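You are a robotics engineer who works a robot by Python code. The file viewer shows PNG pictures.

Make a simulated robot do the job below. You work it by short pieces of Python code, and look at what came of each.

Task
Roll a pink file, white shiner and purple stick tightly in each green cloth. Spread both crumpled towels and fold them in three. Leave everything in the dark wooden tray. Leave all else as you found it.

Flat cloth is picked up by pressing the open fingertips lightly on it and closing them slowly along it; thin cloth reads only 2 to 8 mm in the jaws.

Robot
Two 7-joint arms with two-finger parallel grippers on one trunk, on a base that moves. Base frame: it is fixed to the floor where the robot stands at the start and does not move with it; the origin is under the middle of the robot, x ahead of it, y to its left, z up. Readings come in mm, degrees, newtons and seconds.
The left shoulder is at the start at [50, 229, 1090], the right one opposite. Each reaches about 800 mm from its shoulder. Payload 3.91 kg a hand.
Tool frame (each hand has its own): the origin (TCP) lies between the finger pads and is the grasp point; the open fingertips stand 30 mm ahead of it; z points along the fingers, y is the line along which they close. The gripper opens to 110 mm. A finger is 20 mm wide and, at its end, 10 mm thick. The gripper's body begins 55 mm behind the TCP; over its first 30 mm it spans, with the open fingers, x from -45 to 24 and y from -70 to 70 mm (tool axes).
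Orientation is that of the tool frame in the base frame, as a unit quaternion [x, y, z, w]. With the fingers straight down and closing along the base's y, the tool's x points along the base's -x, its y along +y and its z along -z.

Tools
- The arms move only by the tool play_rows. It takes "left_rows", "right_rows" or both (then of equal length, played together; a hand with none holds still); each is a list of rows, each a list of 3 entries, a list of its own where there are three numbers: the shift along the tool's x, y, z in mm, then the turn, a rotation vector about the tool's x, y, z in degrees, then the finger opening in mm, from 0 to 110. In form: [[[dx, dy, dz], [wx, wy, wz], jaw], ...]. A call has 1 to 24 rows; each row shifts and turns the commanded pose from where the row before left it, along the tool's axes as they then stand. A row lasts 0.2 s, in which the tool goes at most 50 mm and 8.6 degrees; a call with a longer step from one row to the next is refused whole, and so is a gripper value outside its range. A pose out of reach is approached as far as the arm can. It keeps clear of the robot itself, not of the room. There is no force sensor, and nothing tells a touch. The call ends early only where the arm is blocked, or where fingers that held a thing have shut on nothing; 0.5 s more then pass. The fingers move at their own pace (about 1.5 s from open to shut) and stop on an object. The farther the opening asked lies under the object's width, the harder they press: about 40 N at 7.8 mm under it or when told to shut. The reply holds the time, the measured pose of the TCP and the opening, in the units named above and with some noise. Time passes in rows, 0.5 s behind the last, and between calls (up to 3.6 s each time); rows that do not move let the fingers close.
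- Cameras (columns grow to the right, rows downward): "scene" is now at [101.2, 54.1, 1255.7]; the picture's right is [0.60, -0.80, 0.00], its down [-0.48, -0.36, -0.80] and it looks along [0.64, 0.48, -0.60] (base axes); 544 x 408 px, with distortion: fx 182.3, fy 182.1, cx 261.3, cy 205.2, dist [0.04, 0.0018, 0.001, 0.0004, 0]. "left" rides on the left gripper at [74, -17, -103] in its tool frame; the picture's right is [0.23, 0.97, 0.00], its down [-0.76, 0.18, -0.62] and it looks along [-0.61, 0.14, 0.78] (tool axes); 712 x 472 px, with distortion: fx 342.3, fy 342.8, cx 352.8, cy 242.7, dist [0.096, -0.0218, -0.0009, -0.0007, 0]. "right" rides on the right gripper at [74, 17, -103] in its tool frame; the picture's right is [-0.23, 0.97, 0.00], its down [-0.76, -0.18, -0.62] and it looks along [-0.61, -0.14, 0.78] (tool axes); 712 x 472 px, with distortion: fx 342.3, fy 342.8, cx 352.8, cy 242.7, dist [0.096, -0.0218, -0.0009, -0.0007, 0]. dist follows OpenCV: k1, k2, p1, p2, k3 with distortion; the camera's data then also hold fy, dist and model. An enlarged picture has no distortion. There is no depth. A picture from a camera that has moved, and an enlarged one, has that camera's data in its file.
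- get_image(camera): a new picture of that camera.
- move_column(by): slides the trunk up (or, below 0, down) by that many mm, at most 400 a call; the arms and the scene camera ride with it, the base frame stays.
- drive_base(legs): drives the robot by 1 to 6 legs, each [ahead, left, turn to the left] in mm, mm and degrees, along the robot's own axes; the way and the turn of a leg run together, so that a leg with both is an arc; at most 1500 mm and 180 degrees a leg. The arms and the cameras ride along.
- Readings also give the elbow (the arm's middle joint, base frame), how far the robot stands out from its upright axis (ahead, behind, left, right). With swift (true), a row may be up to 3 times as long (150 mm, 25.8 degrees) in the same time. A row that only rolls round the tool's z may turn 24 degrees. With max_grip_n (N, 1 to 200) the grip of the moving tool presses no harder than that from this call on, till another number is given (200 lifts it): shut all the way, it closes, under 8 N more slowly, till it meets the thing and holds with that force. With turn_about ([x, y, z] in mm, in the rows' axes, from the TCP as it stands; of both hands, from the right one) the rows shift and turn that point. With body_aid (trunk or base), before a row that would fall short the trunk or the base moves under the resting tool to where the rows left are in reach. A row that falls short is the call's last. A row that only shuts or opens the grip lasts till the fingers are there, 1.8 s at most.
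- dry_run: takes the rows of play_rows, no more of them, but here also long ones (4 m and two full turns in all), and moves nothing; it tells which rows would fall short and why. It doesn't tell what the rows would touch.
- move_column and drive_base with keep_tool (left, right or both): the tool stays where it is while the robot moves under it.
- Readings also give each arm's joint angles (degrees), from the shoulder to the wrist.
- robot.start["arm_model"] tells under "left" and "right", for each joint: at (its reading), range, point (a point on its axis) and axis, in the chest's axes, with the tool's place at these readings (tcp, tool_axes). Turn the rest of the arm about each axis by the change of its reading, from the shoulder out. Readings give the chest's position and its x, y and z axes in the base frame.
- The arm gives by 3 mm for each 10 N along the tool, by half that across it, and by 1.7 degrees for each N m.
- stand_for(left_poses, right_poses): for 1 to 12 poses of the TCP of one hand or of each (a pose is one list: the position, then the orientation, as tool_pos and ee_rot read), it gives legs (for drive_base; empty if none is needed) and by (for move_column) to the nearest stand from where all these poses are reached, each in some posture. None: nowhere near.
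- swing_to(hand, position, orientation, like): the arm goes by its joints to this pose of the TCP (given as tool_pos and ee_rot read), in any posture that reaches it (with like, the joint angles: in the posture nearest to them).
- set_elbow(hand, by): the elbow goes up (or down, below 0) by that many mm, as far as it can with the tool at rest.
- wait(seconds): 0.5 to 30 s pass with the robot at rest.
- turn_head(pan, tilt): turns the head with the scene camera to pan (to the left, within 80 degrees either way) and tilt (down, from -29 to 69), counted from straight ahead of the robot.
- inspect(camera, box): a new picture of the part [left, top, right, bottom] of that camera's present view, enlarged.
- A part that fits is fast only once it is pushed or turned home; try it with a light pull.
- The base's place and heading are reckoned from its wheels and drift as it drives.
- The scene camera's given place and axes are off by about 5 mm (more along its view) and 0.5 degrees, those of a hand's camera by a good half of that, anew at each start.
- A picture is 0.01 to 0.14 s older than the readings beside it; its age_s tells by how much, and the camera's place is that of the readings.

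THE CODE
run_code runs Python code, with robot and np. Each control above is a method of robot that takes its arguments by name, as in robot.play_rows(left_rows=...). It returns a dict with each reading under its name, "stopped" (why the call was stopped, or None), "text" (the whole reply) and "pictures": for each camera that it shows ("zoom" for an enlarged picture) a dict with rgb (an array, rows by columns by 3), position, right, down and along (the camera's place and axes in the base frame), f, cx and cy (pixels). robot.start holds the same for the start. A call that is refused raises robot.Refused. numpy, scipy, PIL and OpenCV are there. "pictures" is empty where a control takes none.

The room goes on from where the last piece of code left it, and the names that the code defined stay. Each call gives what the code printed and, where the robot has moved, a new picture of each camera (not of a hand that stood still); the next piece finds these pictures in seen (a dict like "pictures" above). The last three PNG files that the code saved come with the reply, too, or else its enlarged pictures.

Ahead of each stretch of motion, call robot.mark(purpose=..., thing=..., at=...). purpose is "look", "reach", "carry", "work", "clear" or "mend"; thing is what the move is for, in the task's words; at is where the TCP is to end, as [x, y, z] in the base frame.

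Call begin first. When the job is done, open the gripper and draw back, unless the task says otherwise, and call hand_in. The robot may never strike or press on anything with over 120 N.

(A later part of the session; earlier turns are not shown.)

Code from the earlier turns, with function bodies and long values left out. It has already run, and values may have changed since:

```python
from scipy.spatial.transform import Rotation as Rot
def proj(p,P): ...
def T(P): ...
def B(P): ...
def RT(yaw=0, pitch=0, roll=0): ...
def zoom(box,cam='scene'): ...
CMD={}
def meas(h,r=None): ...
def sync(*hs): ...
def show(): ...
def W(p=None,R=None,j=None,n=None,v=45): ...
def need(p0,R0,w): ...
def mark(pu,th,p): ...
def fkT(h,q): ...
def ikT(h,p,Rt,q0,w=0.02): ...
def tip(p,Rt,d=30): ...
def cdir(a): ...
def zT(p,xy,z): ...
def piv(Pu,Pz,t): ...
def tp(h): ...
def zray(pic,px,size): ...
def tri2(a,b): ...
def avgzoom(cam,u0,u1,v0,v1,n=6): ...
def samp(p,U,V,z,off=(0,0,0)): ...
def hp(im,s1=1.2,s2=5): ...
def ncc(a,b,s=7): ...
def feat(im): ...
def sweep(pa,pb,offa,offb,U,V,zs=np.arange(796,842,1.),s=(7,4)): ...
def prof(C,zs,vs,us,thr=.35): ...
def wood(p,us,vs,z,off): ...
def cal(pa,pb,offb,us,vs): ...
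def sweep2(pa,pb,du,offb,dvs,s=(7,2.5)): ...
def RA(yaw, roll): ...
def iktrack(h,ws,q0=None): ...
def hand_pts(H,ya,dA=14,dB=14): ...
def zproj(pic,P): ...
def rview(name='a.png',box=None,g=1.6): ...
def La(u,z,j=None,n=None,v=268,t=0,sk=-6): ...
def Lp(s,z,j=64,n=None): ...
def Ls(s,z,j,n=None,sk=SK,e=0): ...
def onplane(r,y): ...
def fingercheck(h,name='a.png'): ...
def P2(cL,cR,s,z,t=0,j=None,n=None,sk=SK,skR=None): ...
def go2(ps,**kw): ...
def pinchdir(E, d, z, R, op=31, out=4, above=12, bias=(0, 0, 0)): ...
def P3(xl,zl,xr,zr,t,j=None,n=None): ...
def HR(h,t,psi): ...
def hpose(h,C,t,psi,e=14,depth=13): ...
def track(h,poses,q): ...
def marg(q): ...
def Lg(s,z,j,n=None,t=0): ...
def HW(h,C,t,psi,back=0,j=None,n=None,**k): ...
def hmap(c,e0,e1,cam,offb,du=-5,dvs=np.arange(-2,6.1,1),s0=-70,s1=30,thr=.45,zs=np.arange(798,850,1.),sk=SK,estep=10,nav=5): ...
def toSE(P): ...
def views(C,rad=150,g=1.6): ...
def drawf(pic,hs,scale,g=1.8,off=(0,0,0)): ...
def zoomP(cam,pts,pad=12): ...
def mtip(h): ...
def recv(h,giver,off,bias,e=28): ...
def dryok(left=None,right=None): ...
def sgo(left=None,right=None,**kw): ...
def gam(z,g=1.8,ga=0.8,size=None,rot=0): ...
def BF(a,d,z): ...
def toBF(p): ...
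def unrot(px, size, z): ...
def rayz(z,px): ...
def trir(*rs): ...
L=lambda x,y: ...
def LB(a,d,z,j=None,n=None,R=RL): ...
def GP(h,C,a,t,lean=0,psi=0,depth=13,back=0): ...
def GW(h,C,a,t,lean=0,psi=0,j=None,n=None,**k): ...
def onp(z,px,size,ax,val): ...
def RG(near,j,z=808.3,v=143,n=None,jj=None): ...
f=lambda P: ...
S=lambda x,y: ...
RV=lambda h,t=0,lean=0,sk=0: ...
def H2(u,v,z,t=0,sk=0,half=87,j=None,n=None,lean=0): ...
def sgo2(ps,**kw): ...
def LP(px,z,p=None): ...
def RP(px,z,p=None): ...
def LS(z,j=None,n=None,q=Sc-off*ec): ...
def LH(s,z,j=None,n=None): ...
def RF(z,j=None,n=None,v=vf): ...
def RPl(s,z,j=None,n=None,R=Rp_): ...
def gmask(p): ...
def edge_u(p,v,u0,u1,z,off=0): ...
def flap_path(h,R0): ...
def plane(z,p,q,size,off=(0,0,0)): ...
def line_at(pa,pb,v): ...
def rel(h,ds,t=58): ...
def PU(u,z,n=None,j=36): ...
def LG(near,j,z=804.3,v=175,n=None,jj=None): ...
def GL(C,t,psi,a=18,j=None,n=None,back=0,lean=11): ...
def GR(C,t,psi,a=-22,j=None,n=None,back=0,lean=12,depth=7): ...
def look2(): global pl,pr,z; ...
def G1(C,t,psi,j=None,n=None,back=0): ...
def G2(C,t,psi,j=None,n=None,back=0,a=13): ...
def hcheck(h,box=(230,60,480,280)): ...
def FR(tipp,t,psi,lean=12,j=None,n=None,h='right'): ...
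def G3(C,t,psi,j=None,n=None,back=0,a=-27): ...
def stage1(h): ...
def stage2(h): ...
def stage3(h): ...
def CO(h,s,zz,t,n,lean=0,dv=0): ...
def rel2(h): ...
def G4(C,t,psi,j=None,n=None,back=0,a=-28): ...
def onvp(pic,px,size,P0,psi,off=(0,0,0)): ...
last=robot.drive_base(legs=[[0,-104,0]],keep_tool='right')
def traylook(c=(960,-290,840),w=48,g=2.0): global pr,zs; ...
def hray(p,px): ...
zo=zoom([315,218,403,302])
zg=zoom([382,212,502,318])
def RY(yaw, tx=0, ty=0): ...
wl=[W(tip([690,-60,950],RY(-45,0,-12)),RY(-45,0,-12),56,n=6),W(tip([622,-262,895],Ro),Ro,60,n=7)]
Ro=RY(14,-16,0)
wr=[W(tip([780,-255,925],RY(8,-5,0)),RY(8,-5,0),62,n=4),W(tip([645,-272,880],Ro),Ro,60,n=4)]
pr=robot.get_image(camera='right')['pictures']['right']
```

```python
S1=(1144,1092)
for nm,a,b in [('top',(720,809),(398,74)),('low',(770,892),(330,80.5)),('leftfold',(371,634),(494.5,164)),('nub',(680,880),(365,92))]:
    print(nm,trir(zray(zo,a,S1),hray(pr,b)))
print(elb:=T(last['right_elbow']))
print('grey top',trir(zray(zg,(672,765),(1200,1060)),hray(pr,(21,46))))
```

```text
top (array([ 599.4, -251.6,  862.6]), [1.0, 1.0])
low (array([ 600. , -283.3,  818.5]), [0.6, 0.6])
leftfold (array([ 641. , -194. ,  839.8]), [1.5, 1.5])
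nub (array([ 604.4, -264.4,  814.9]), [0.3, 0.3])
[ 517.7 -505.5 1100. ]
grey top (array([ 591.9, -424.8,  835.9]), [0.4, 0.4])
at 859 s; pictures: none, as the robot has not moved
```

```python
def Rzy(z,y):
    z=np.array(z,float);z/=np.linalg.norm(z);y=np.array(y,float);y-=z*(y@z);y/=np.linalg.norm(y);return np.column_stack([np.cross(y,z),y,z])
def track(h,ws,q0=None):
    q=np.array(last[h+'_joint angles']) if q0 is None else q0;cur=CMD[h]
    for w in ws:
        if w['p'] is None and w['R'] is None: continue
        p1,R1,n=need(cur[0],cur[1],w);rv=Rot.from_matrix(cur[1].T@R1).as_rotvec()
        for k in range(1,n+1): q,e=ikT(h,cur[0]+(p1-cur[0])*k/n,cur[1]@Rot.from_rotvec(rv*k/n).as_matrix(),q)
        print(h,np.round(p1),np.round(q),'err',round(e,1),'elb',fkT(h,q)[2][3].round());cur=(p1,R1)
    return q
for ang,zx in [(60,-.12),(45,-.15),(45,.1)]:
    a=np.radians(ang);Rg=Rzy([zx,np.sin(a),-np.cos(a)],[.25,np.cos(a),np.sin(a)])
    P=np.array([617,-238,850.])
    track('right',[W(tip(P-55*Rg[:,2],Rg),Rg),W(tip(P,Rg),Rg)])
```

```text
right [ 627. -311.  892.] [ 57.  91. -87. 108. 148. -68.  -3.] err 0.0 elb [ 394. -537. 1131.]
right [ 621. -264.  865.] [ 55.  87. -89. 113. 145. -58.  -2.] err 0.0 elb [ 411. -535. 1117.]
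right [ 630. -297.  909.] [ 63.  92. -83. 117. 130. -68.  19.] err 0.0 elb [ 392. -537. 1135.]
right [ 621. -259.  871.] [ 60.  87. -86. 120. 125. -59.  22.] err 0.0 elb [ 413. -535. 1120.]
right [ 609. -298.  910.] [ 67. 104. -91. 128. 129. -51.  15.] err 0.0 elb [ 330. -531. 1159.]
right [ 614. -259.  871.] [ 63.  96. -95. 129. 122. -41.  20.] err 0.0 elb [ 369. -536. 1142.]
at 859 s; pictures: none, as the robot has not moved
```

```python
mark('reach','orange towel',[621,-264,865])
last=robot.drive_base(legs=[[0,100,0]],keep_tool='right');sync()
a=np.radians(58);Rg=Rzy([0.0,np.sin(a),-np.cos(a)],[.25,np.cos(a),np.sin(a)])
P=np.array([617,-238,850.])
wr=[W(tip(P-50*Rg[:,2]+[0,0,4],Rg),Rg,38,n=7)]
track('right',wr+[W(tip(P,Rg),Rg)])
r=sgo(right=wr)
show()
pr=robot.get_image(camera='right')['pictures']['right'];gam(pr,1.8,0.8,size=(1068,708)).save('a.png')
ps=robot.get_image(camera='scene')['pictures']['scene'];q=proj(ps,[B([620,-265,855])])[0]
zs=zoom([q[0]-45,q[1]-40,q[0]+55,q[1]+35]);drawf(zs,['right'],2,g=1.4).save('b.png')
```

```text
right [ 617. -306.  896.] [ 64.  99. -94.  98. 151. -76. -13.] err 0.0 elb [ 358. -436. 1147.]
right [ 617. -263.  866.] [ 62.  96. -97. 103. 151. -67. -14.] err 0.0 elb [ 372. -438. 1140.]
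left [746.2 253.1 992.7] ypr [-97.1  10.9  10.1] gap 52.0 err [ 0.1  0.3 -0.1] q [ 86.  53. -78. 123.  89. -85. -26.] elb [ 600.  565. 1128.]
right [ 617.5 -306.1  896.2] ypr [ -7.4 -11.8  57.4] gap 38.5 err [ 0.5 -0.2 -0.2] q [ 60.  99. -91.  97. 152. -76. -14.] elb [ 361. -436. 1149.]
t 863.7 stopped None chest [ 342.6  102.8 1136.3]
at 864 s; pictures: scene, right, left, a.png, b.png
```

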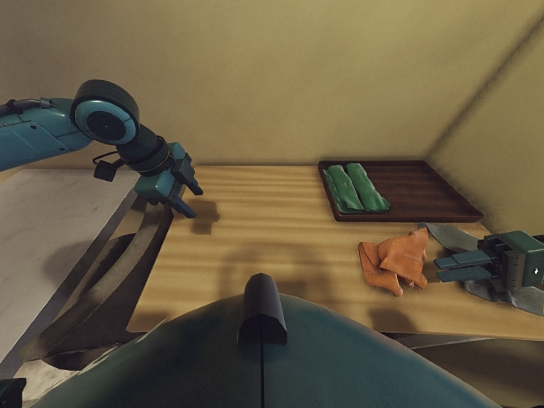

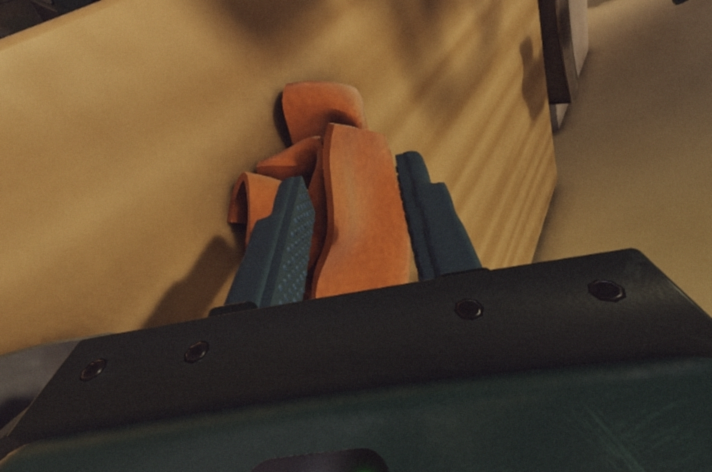

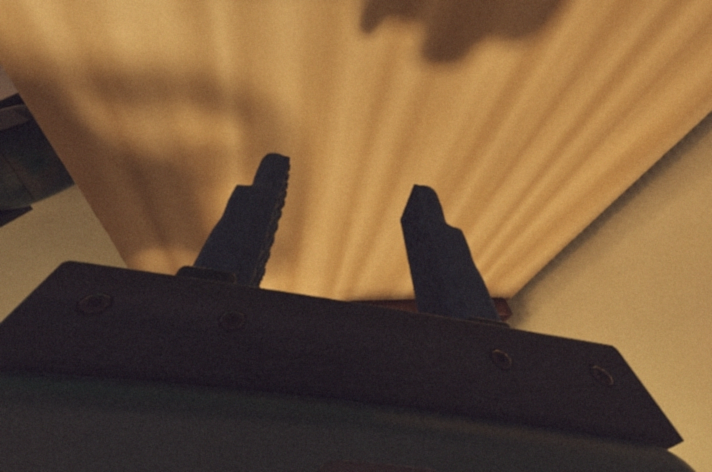

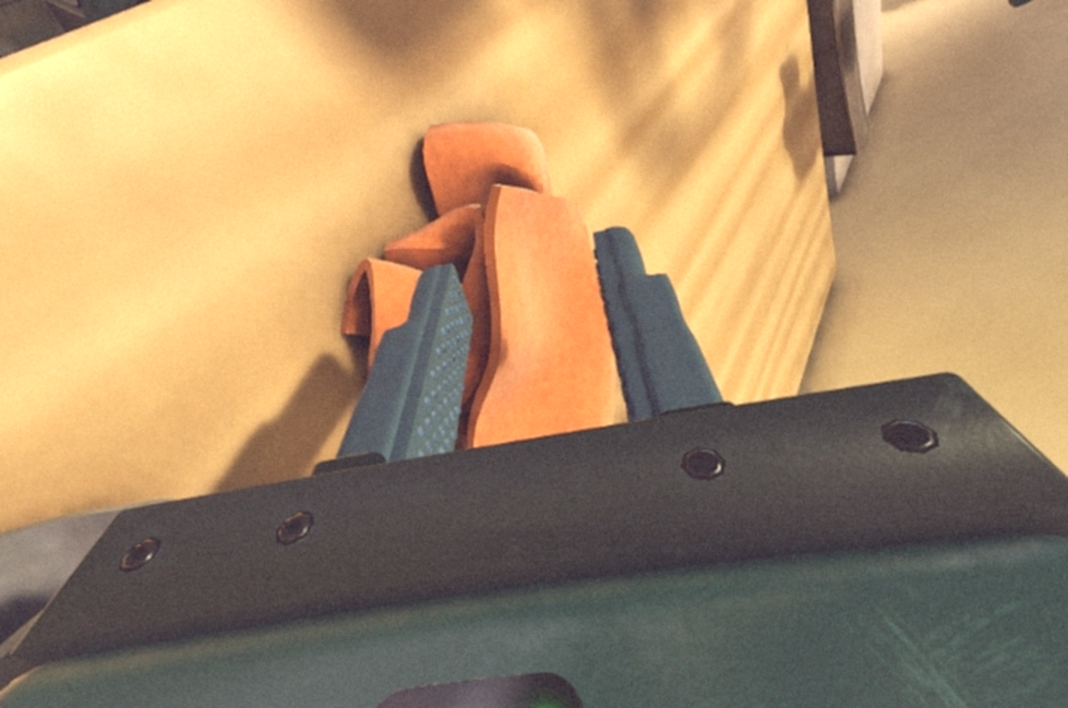

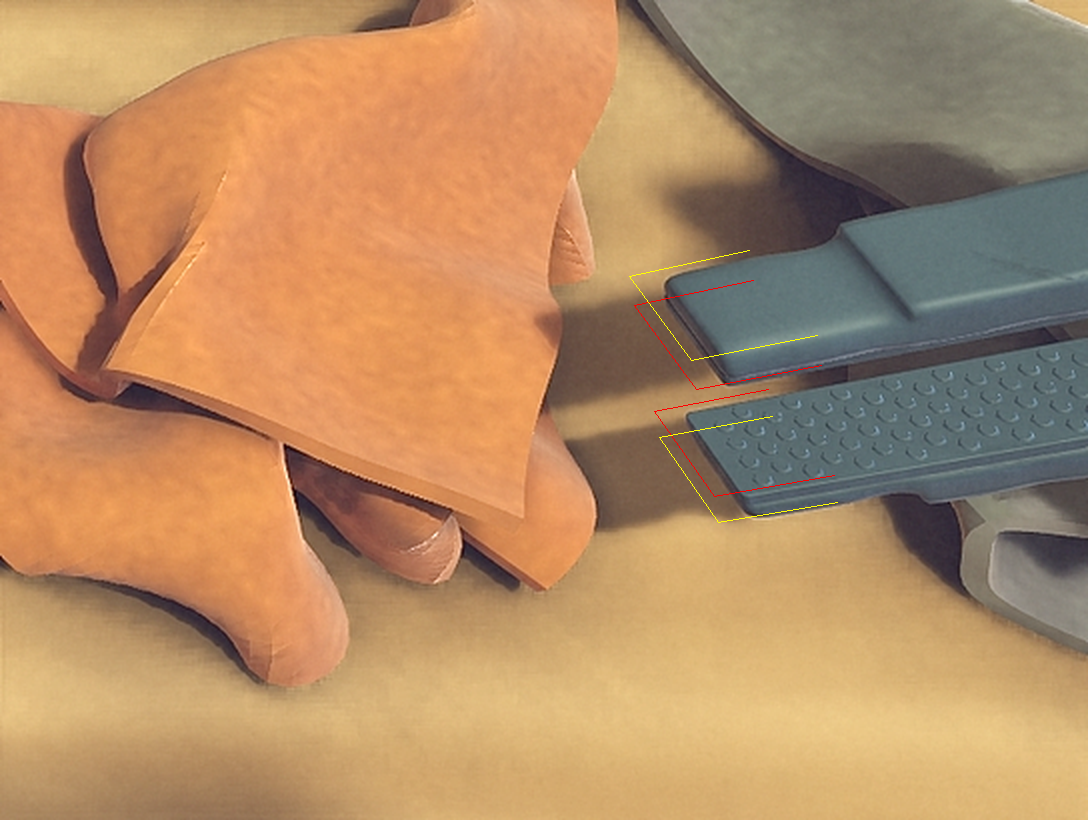

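```python
o,d=hray(pr,(331,124));Pc=np.array([599.4,-251.6,862.6]);Pc2=o+d*((Pc-o)@d);print(Pc2)
pt,Rm=meas('right');t0=pt+30*Rm[:,2];print('corner in tool axes from tips',Rm.T@(Pc2-t0))
o,d=hray(pr,(327,200));Pe=np.array([627,-275,857.]);Pe2=o+d*((Pe-o)@d);print('edge',Rm.T@(Pe2-t0))
```

```text
[ 598.2 -252.9  860.8]
corner in tool axes from tips [18.3 -6.6 33.8]
edge [-12.3 -16.4  17.1]
at 864 s; pictures: none, as the robot has not moved
```

```python
P1=t0-7*Rg[:,1]+1*Rg[:,0]
r=sgo(right=[W(tip(P1+12*Rg[:,2],Rg),Rg,44,n=2),W(tip(P1+52*Rg[:,2]+2*Rg[:,1],Rg),Rg,40,n=3),W(tip(P1+52*Rg[:,2]+6*Rg[:,1],Rg),Rg,0,n=2),W(n=2)],max_grip_n=20)
print(last['right_finger_gap'])
pr=robot.get_image(camera='right')['pictures']['right'];gam(pr,1.8,0.8,size=(1068,708)).save('a.png')
Rh=RV('right',0,50,0)
R_1=Rzy([0,np.sin(.95),-np.cos(.95)],[-.35,np.cos(.95),np.sin(.95)])
wr=[W(tip([640,-235,930],Rg),Rg,n=3),W(tip([680,-190,1050],R_1),R_1,n=5),W(tip([720,-60,1170],Rh),Rh,n=7)]
print(Rh.round(2));track('right',wr);print(dryok(None,wr))
```

```text
11.2
[[-0.  -1.   0. ]
 [-0.6  0.   0.8]
 [-0.8  0.  -0.6]]
right [ 640. -260.  946.] [ 63.  99. -84. 106. 150. -74.  -0.] err 0.0 elb [ 359. -436. 1151.]
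right [ 680. -214. 1067.] [ 76.  93. -69. 110. 145. -80.  -4.] err 0.0 elb [ 390. -438. 1142.]
right [ 720.  -83. 1189.] [ 91.  64. -57. 109. 134. -82. -36.] err 0.0 elb [ 535. -401. 1149.]
True
at 867 s; pictures: scene, right, a.png
```

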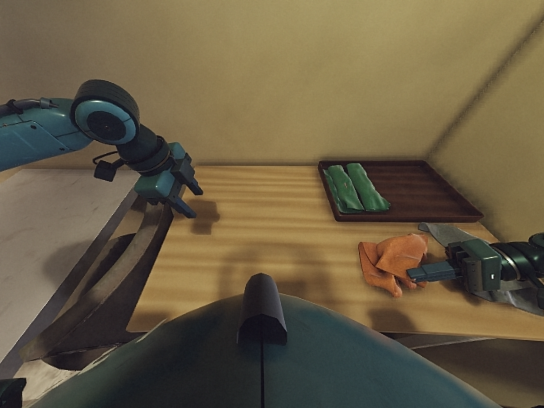

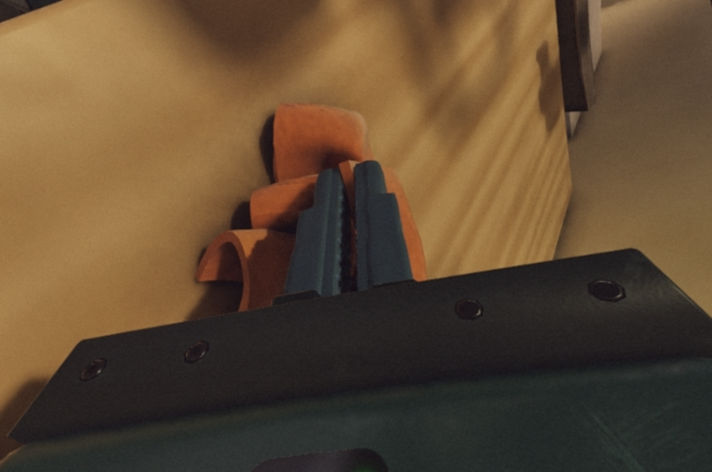

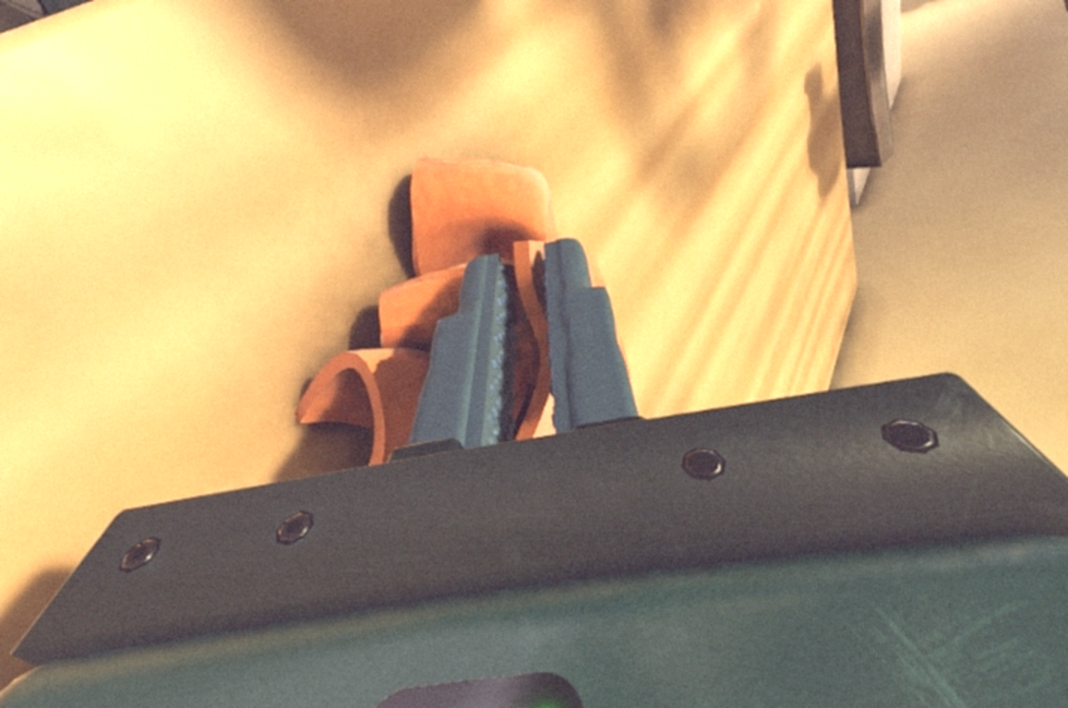

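```python
mark('work','orange towel',wr[-1]['p'])
r=sgo(right=wr[:2])
show();z=views([680,-220,950],rad=190,g=1.4)
```

```text
left [746.1 253.  992.7] ypr [-97.1  10.9  10.1] gap 52.0 err [ 0.   0.2 -0.1] q [ 86.  53. -78. 123.  89. -85. -26.] elb [ 600.  565. 1128.]
right [ 680.3 -213.1 1067.9] ypr [11.6 15.7 52.8] gap 5.2 err [0.3 1.3 0.4] q [ 74.  93. -66. 110. 145. -80.  -4.] elb [ 390. -438. 1143.]
t 868.7 stopped None chest [ 342.4  102.8 1136.2]
at 870 s; pictures: scene, right, b.png, a.png
```

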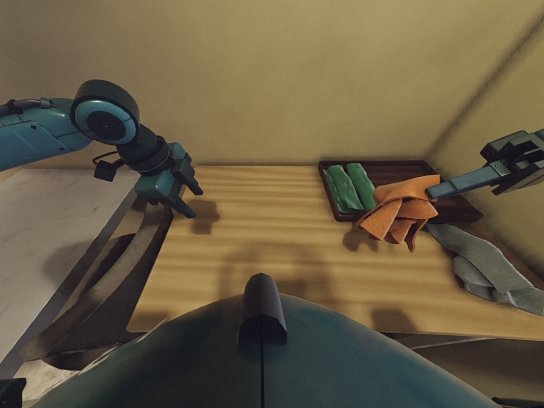

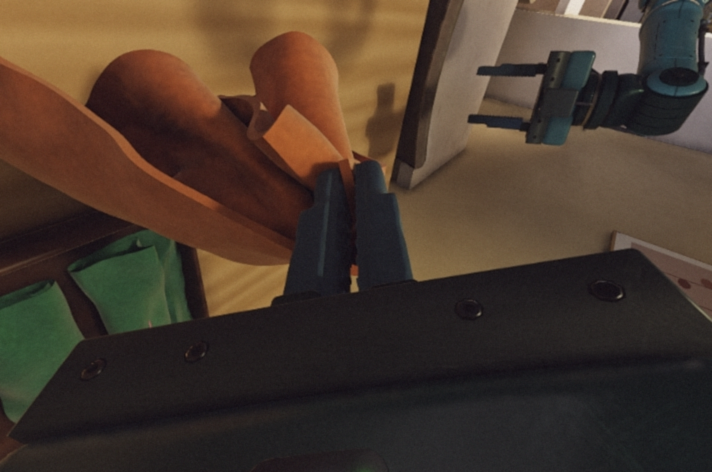

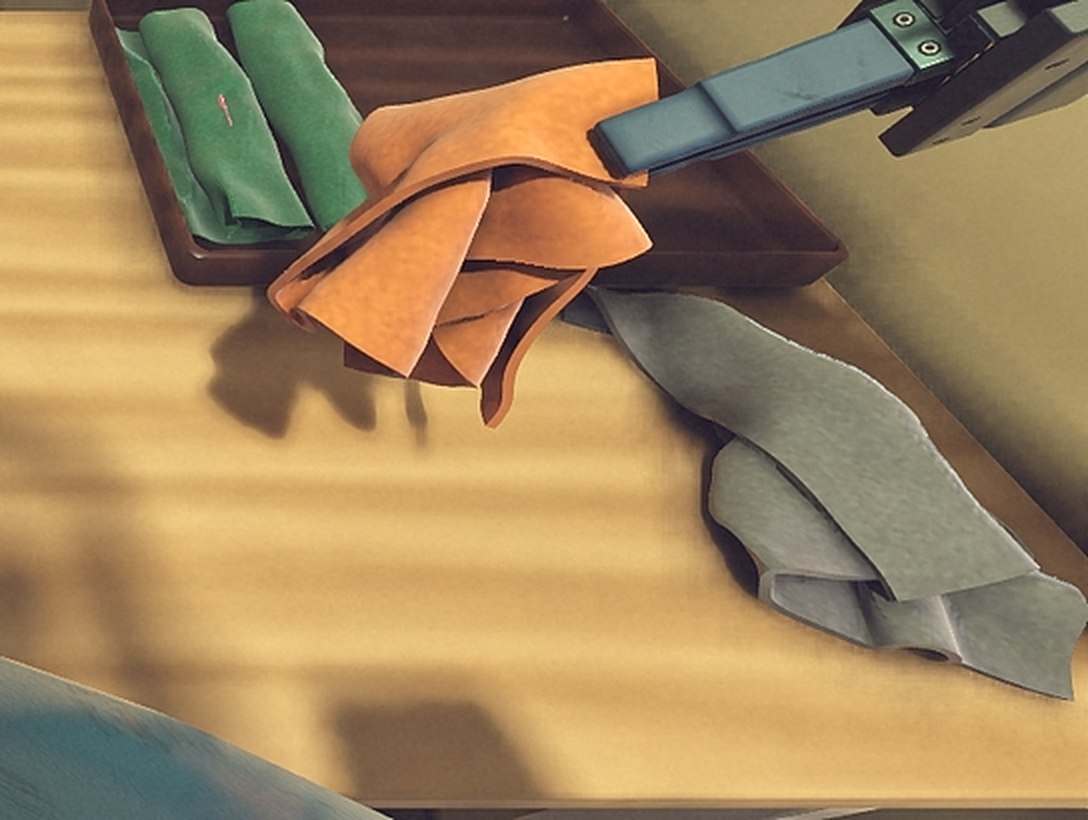

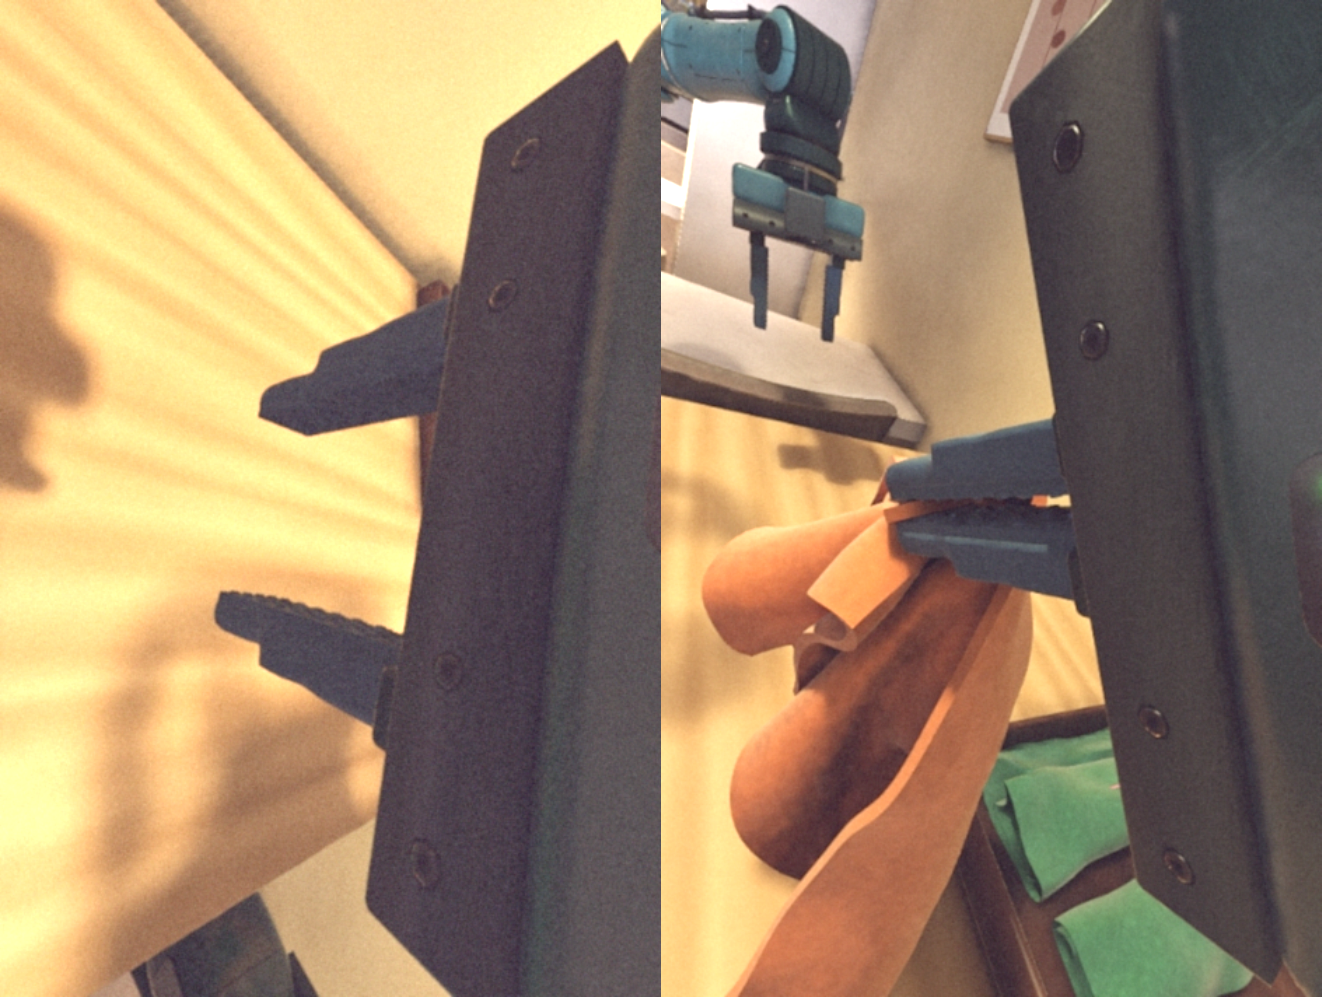

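```python
Rh=RV('right',10,22,0)
Rm1=Rzy([0.1,np.sin(.7),-np.cos(.7)],[-.9,.6*np.cos(.7),.6*np.sin(.7)])
wr=[W(tip([700,-110,1120],Rm1),Rm1,n=5),W(tip([730,20,1175],Rh),Rh,n=5)]
wl=[W(n=3),FR([740,330,980],20,0,20,j=60,n=7,h='left')]
track('right',wr)
mark('work','orange towel',wr[-1]['p'])
r=sgo(right=wr,left=wl)
last=robot.wait(seconds=1)
show();z=views([730,30,1050],rad=240,g=1.4)
```

```text
right [ 697. -129. 1143.] [ 88.  75. -56. 118. 128. -84.  -4.] err 0.0 elb [ 479. -424. 1143.]
right [ 725.    9. 1202.] [106.  38. -62. 107. 111. -97. -15.] err 0.0 elb [ 629. -307. 1215.]
left [ 731.2  340.8 1007.1] ypr [-97.1  19.   21.1] gap 59.8 err [0.9 0.6 0.6] q [ 81.  80. -72. 132.  92. -70. -40.] elb [ 475.  632. 1131.]
right [ 725.3    9.8 1202.8] ypr [ 93.9  21.5 -10.9] gap 4.7 err [0.1 1.  0.4] q [107.  38. -63. 107. 112. -96. -15.] elb [ 627. -307. 1218.]
t 874.1 stopped None chest [ 342.5  102.8 1135.8]
at 875 s; pictures: scene, right, left, b.png, a.png
```

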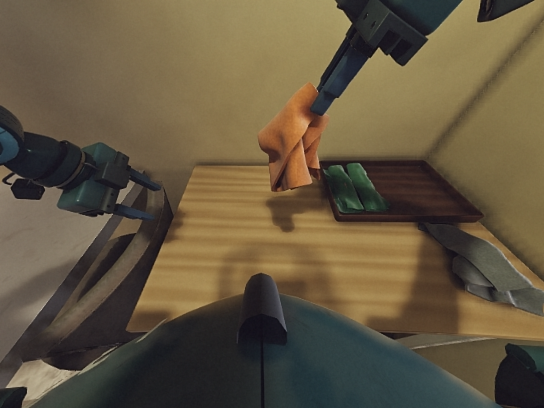

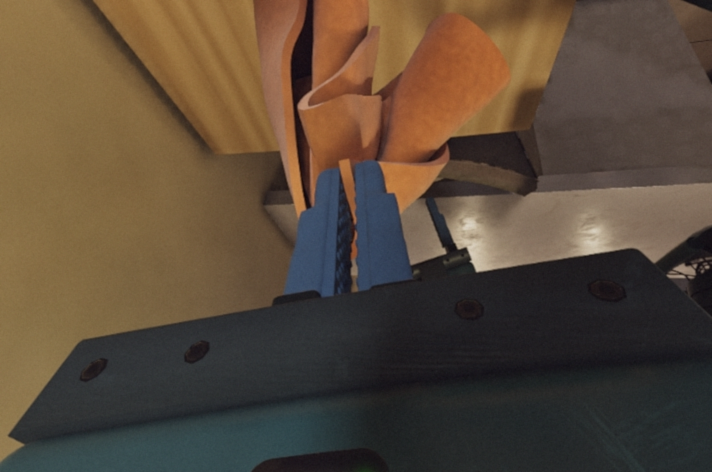

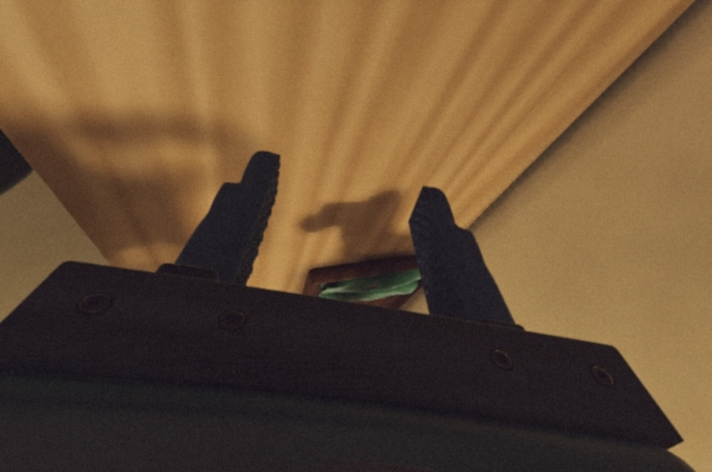

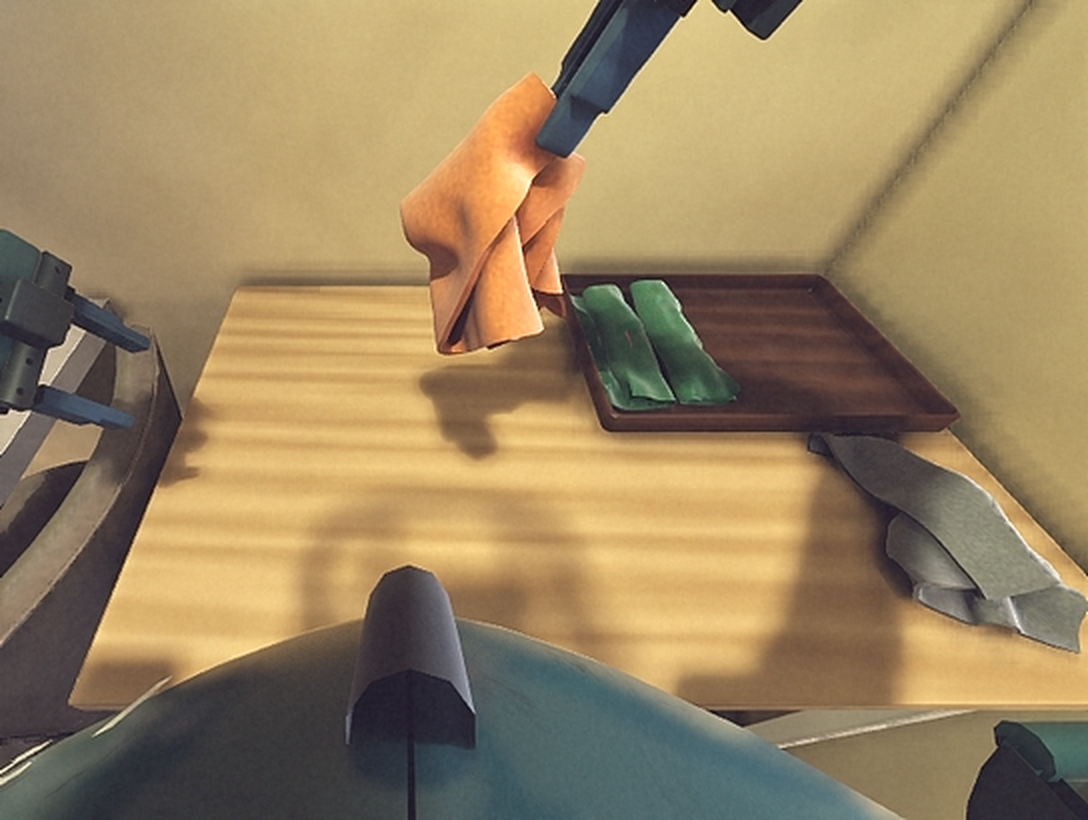

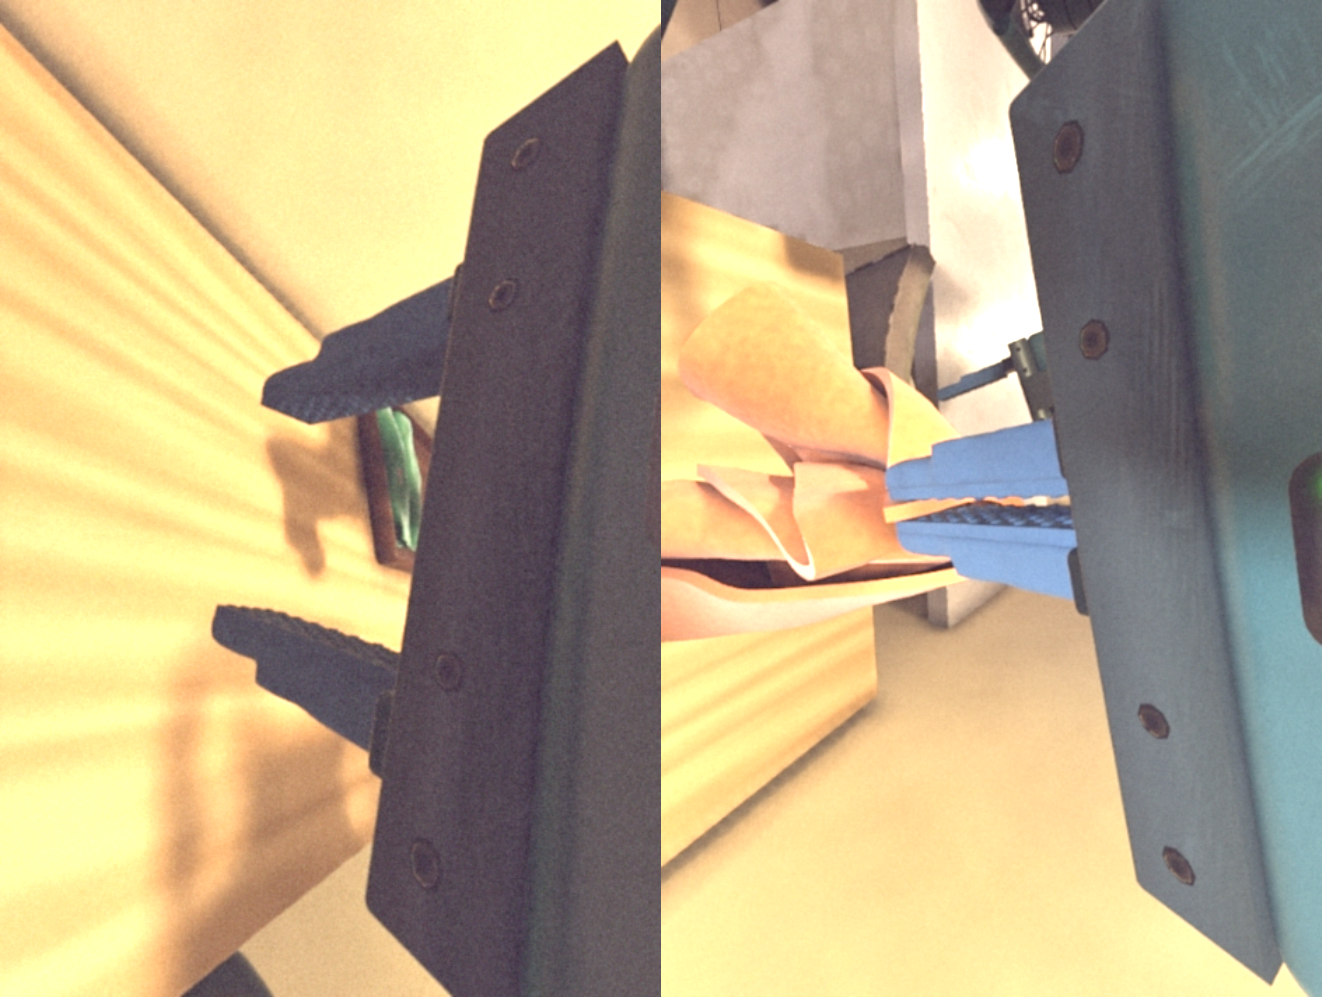

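```python
zs=zoom([240,72,345,202]);gam(zs,1.5,0.9,size=(945,1170)).save('b.png')
zr=zoom([230,0,530,270],'right');gam(zr,1.3,0.9,size=(1100,990)).save('a.png')
print(mtip('right'))
```

```text
[ 730.2   20.9 1175.4]
at 875 s; pictures: b.png, a.png
```

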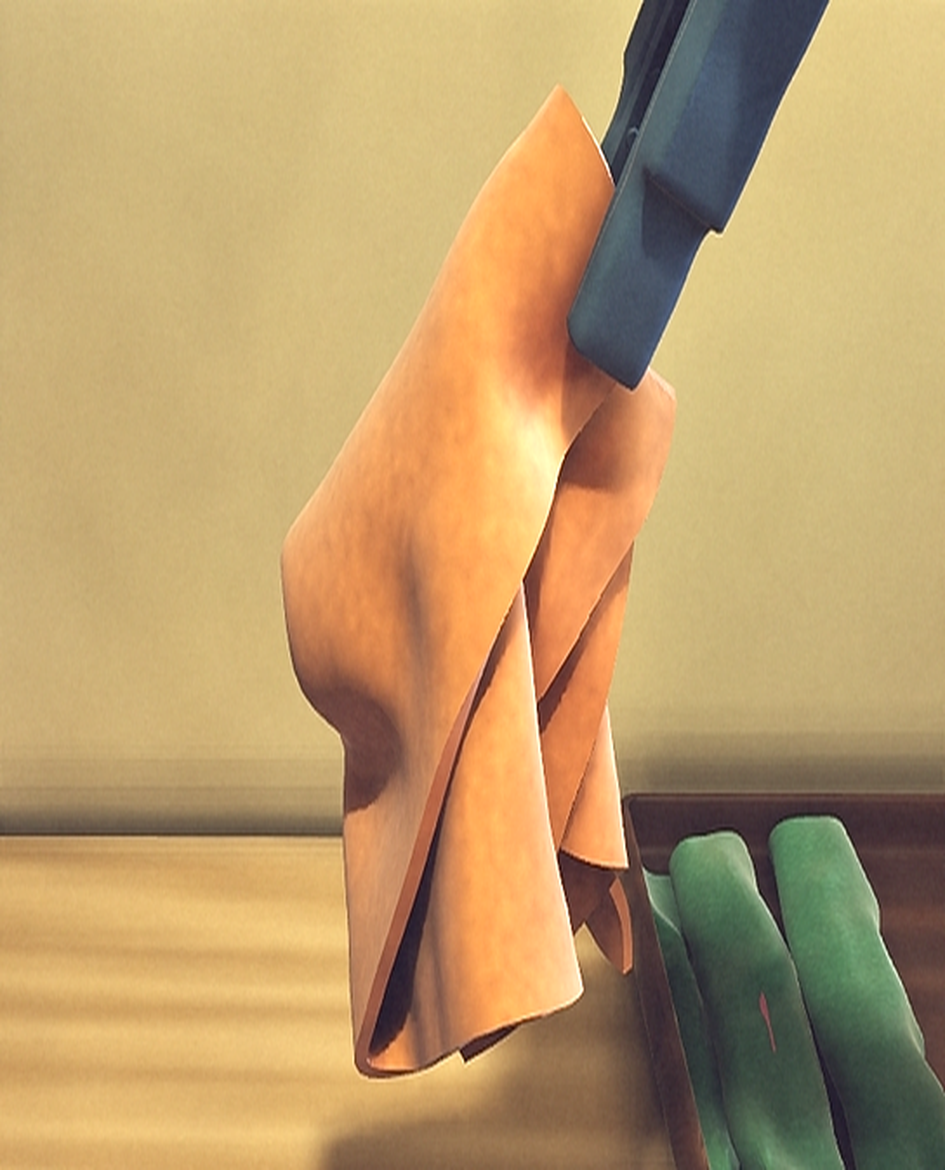

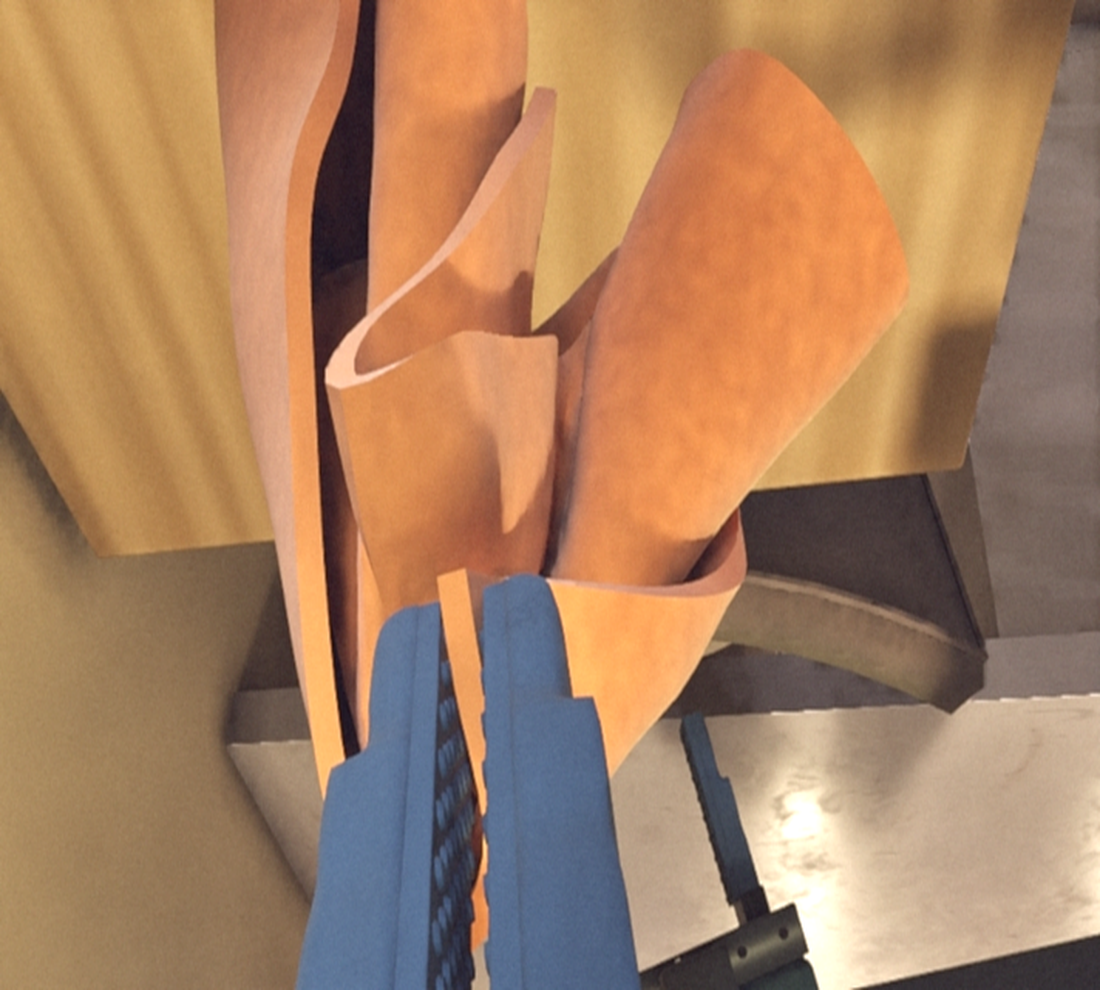

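```python
def shake(h,vec,n=2,jaw=0):
    global last
    d=(CMD[h][1].T@np.array(vec,float)).tolist();m=[-x for x in d];zz=[[0,0,0],[0,0,0],jaw]
    rows=[]
    for k in range(n): rows+=[[d,[0,0,0],jaw],zz,[m,[0,0,0],jaw],zz]
    last=robot.play_rows(**{h+'_rows':rows},swift=True);print(last['stopped'])
mark('work','orange towel',CMD['right'][0])
shake('right',[0,0,-125],2)
show();z=views([730,30,1020],rad=240,g=1.4)
```

```text
None
left [ 731.7  340.3 1006.3] ypr [-97.1  19.   21.1] gap 59.8 err [ 1.3 -0.  -0.2] q [ 81.  79. -72. 132.  92. -70. -40.] elb [ 476.  631. 1131.]
right [ 725.1    9.4 1202.5] ypr [ 93.9  21.6 -10.8] gap 4.7 err [-0.1  0.6  0.1] q [107.  38. -64. 107. 112. -96. -15.] elb [ 625. -310. 1221.]
t 877.4 stopped None chest [ 342.7  102.5 1136.4]
at 878 s; pictures: scene, b.png, a.png
```

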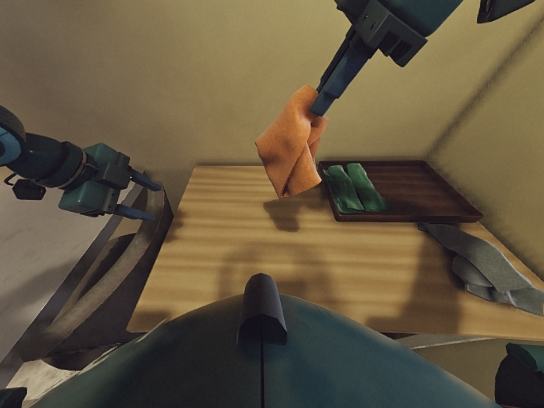

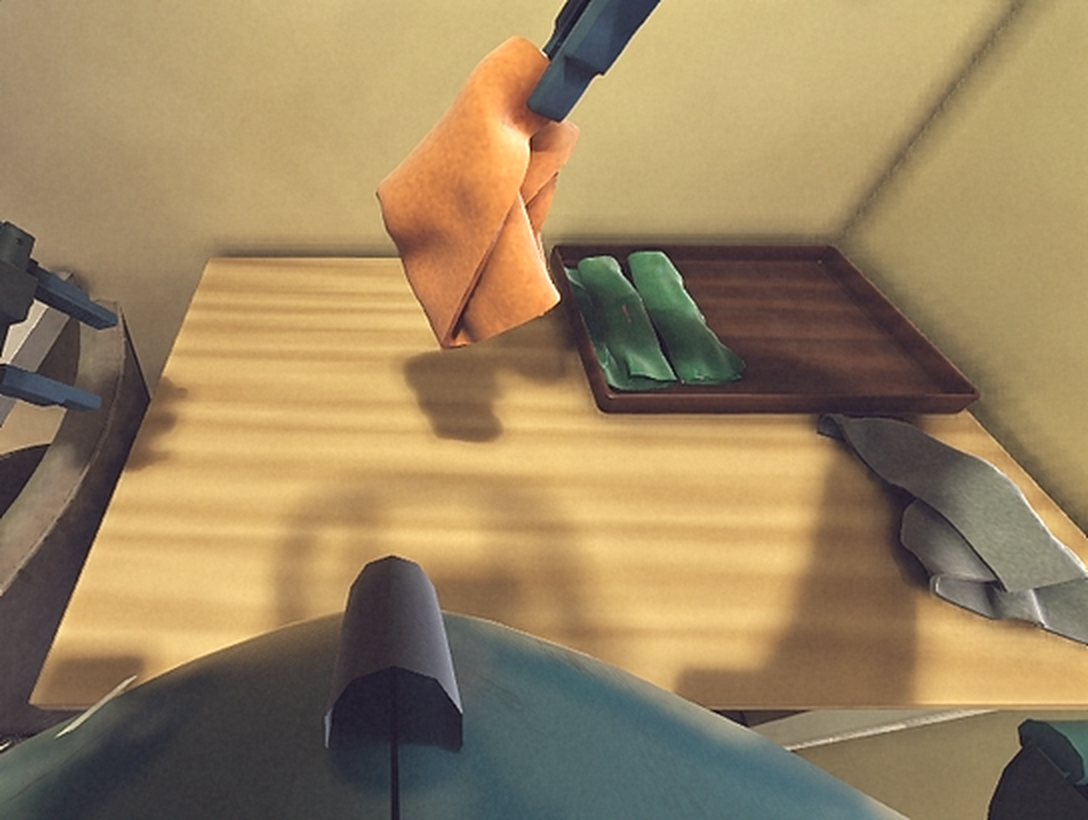

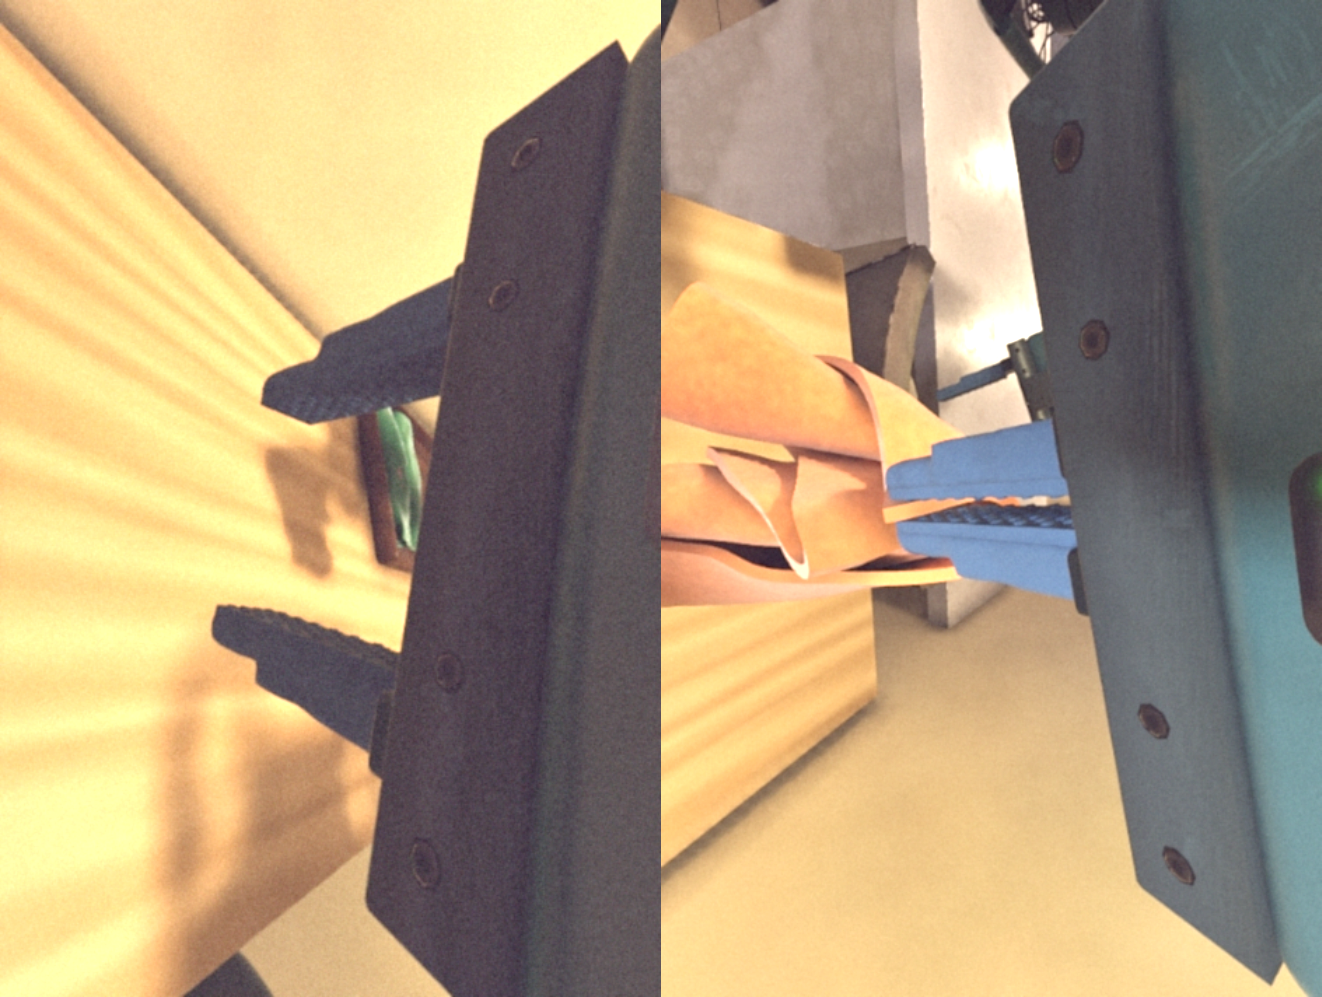

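```python
import inspect as _i
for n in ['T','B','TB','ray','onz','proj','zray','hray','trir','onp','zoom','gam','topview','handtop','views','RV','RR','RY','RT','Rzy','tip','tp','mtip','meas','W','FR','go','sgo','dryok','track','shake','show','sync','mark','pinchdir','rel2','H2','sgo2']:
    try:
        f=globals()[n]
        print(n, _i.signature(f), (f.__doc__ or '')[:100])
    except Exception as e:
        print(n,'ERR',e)
show()
```

```text
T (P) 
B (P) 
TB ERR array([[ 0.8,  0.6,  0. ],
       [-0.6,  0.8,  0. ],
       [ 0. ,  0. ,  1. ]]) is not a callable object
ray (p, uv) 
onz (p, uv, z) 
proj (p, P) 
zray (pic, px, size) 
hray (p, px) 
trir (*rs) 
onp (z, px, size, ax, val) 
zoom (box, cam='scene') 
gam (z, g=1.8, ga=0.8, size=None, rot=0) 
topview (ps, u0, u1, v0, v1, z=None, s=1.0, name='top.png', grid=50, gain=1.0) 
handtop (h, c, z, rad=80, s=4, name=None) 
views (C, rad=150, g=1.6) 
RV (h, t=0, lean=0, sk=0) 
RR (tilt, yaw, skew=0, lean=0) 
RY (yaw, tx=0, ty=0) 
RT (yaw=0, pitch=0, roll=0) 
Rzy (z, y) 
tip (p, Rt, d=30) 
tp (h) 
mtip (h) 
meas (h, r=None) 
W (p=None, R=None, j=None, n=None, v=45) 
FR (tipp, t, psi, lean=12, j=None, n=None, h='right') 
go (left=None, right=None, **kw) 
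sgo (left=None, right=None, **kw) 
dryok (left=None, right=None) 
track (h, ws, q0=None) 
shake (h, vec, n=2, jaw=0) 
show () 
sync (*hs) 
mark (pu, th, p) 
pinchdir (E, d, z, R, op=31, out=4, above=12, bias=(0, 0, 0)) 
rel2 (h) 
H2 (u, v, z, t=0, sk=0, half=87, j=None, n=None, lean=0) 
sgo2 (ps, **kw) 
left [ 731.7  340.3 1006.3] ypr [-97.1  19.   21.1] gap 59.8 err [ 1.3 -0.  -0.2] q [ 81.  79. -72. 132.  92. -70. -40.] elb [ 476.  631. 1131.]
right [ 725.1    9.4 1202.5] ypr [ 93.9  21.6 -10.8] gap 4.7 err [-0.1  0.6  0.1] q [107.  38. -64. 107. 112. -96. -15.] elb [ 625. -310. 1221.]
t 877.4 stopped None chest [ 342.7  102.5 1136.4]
at 878 s; pictures: none, as the robot has not moved
```

```python
views(np.array([730,21,1080]),rad=170,g=1.3)
```

```text
at 879 s; pictures: b.png, a.png
```

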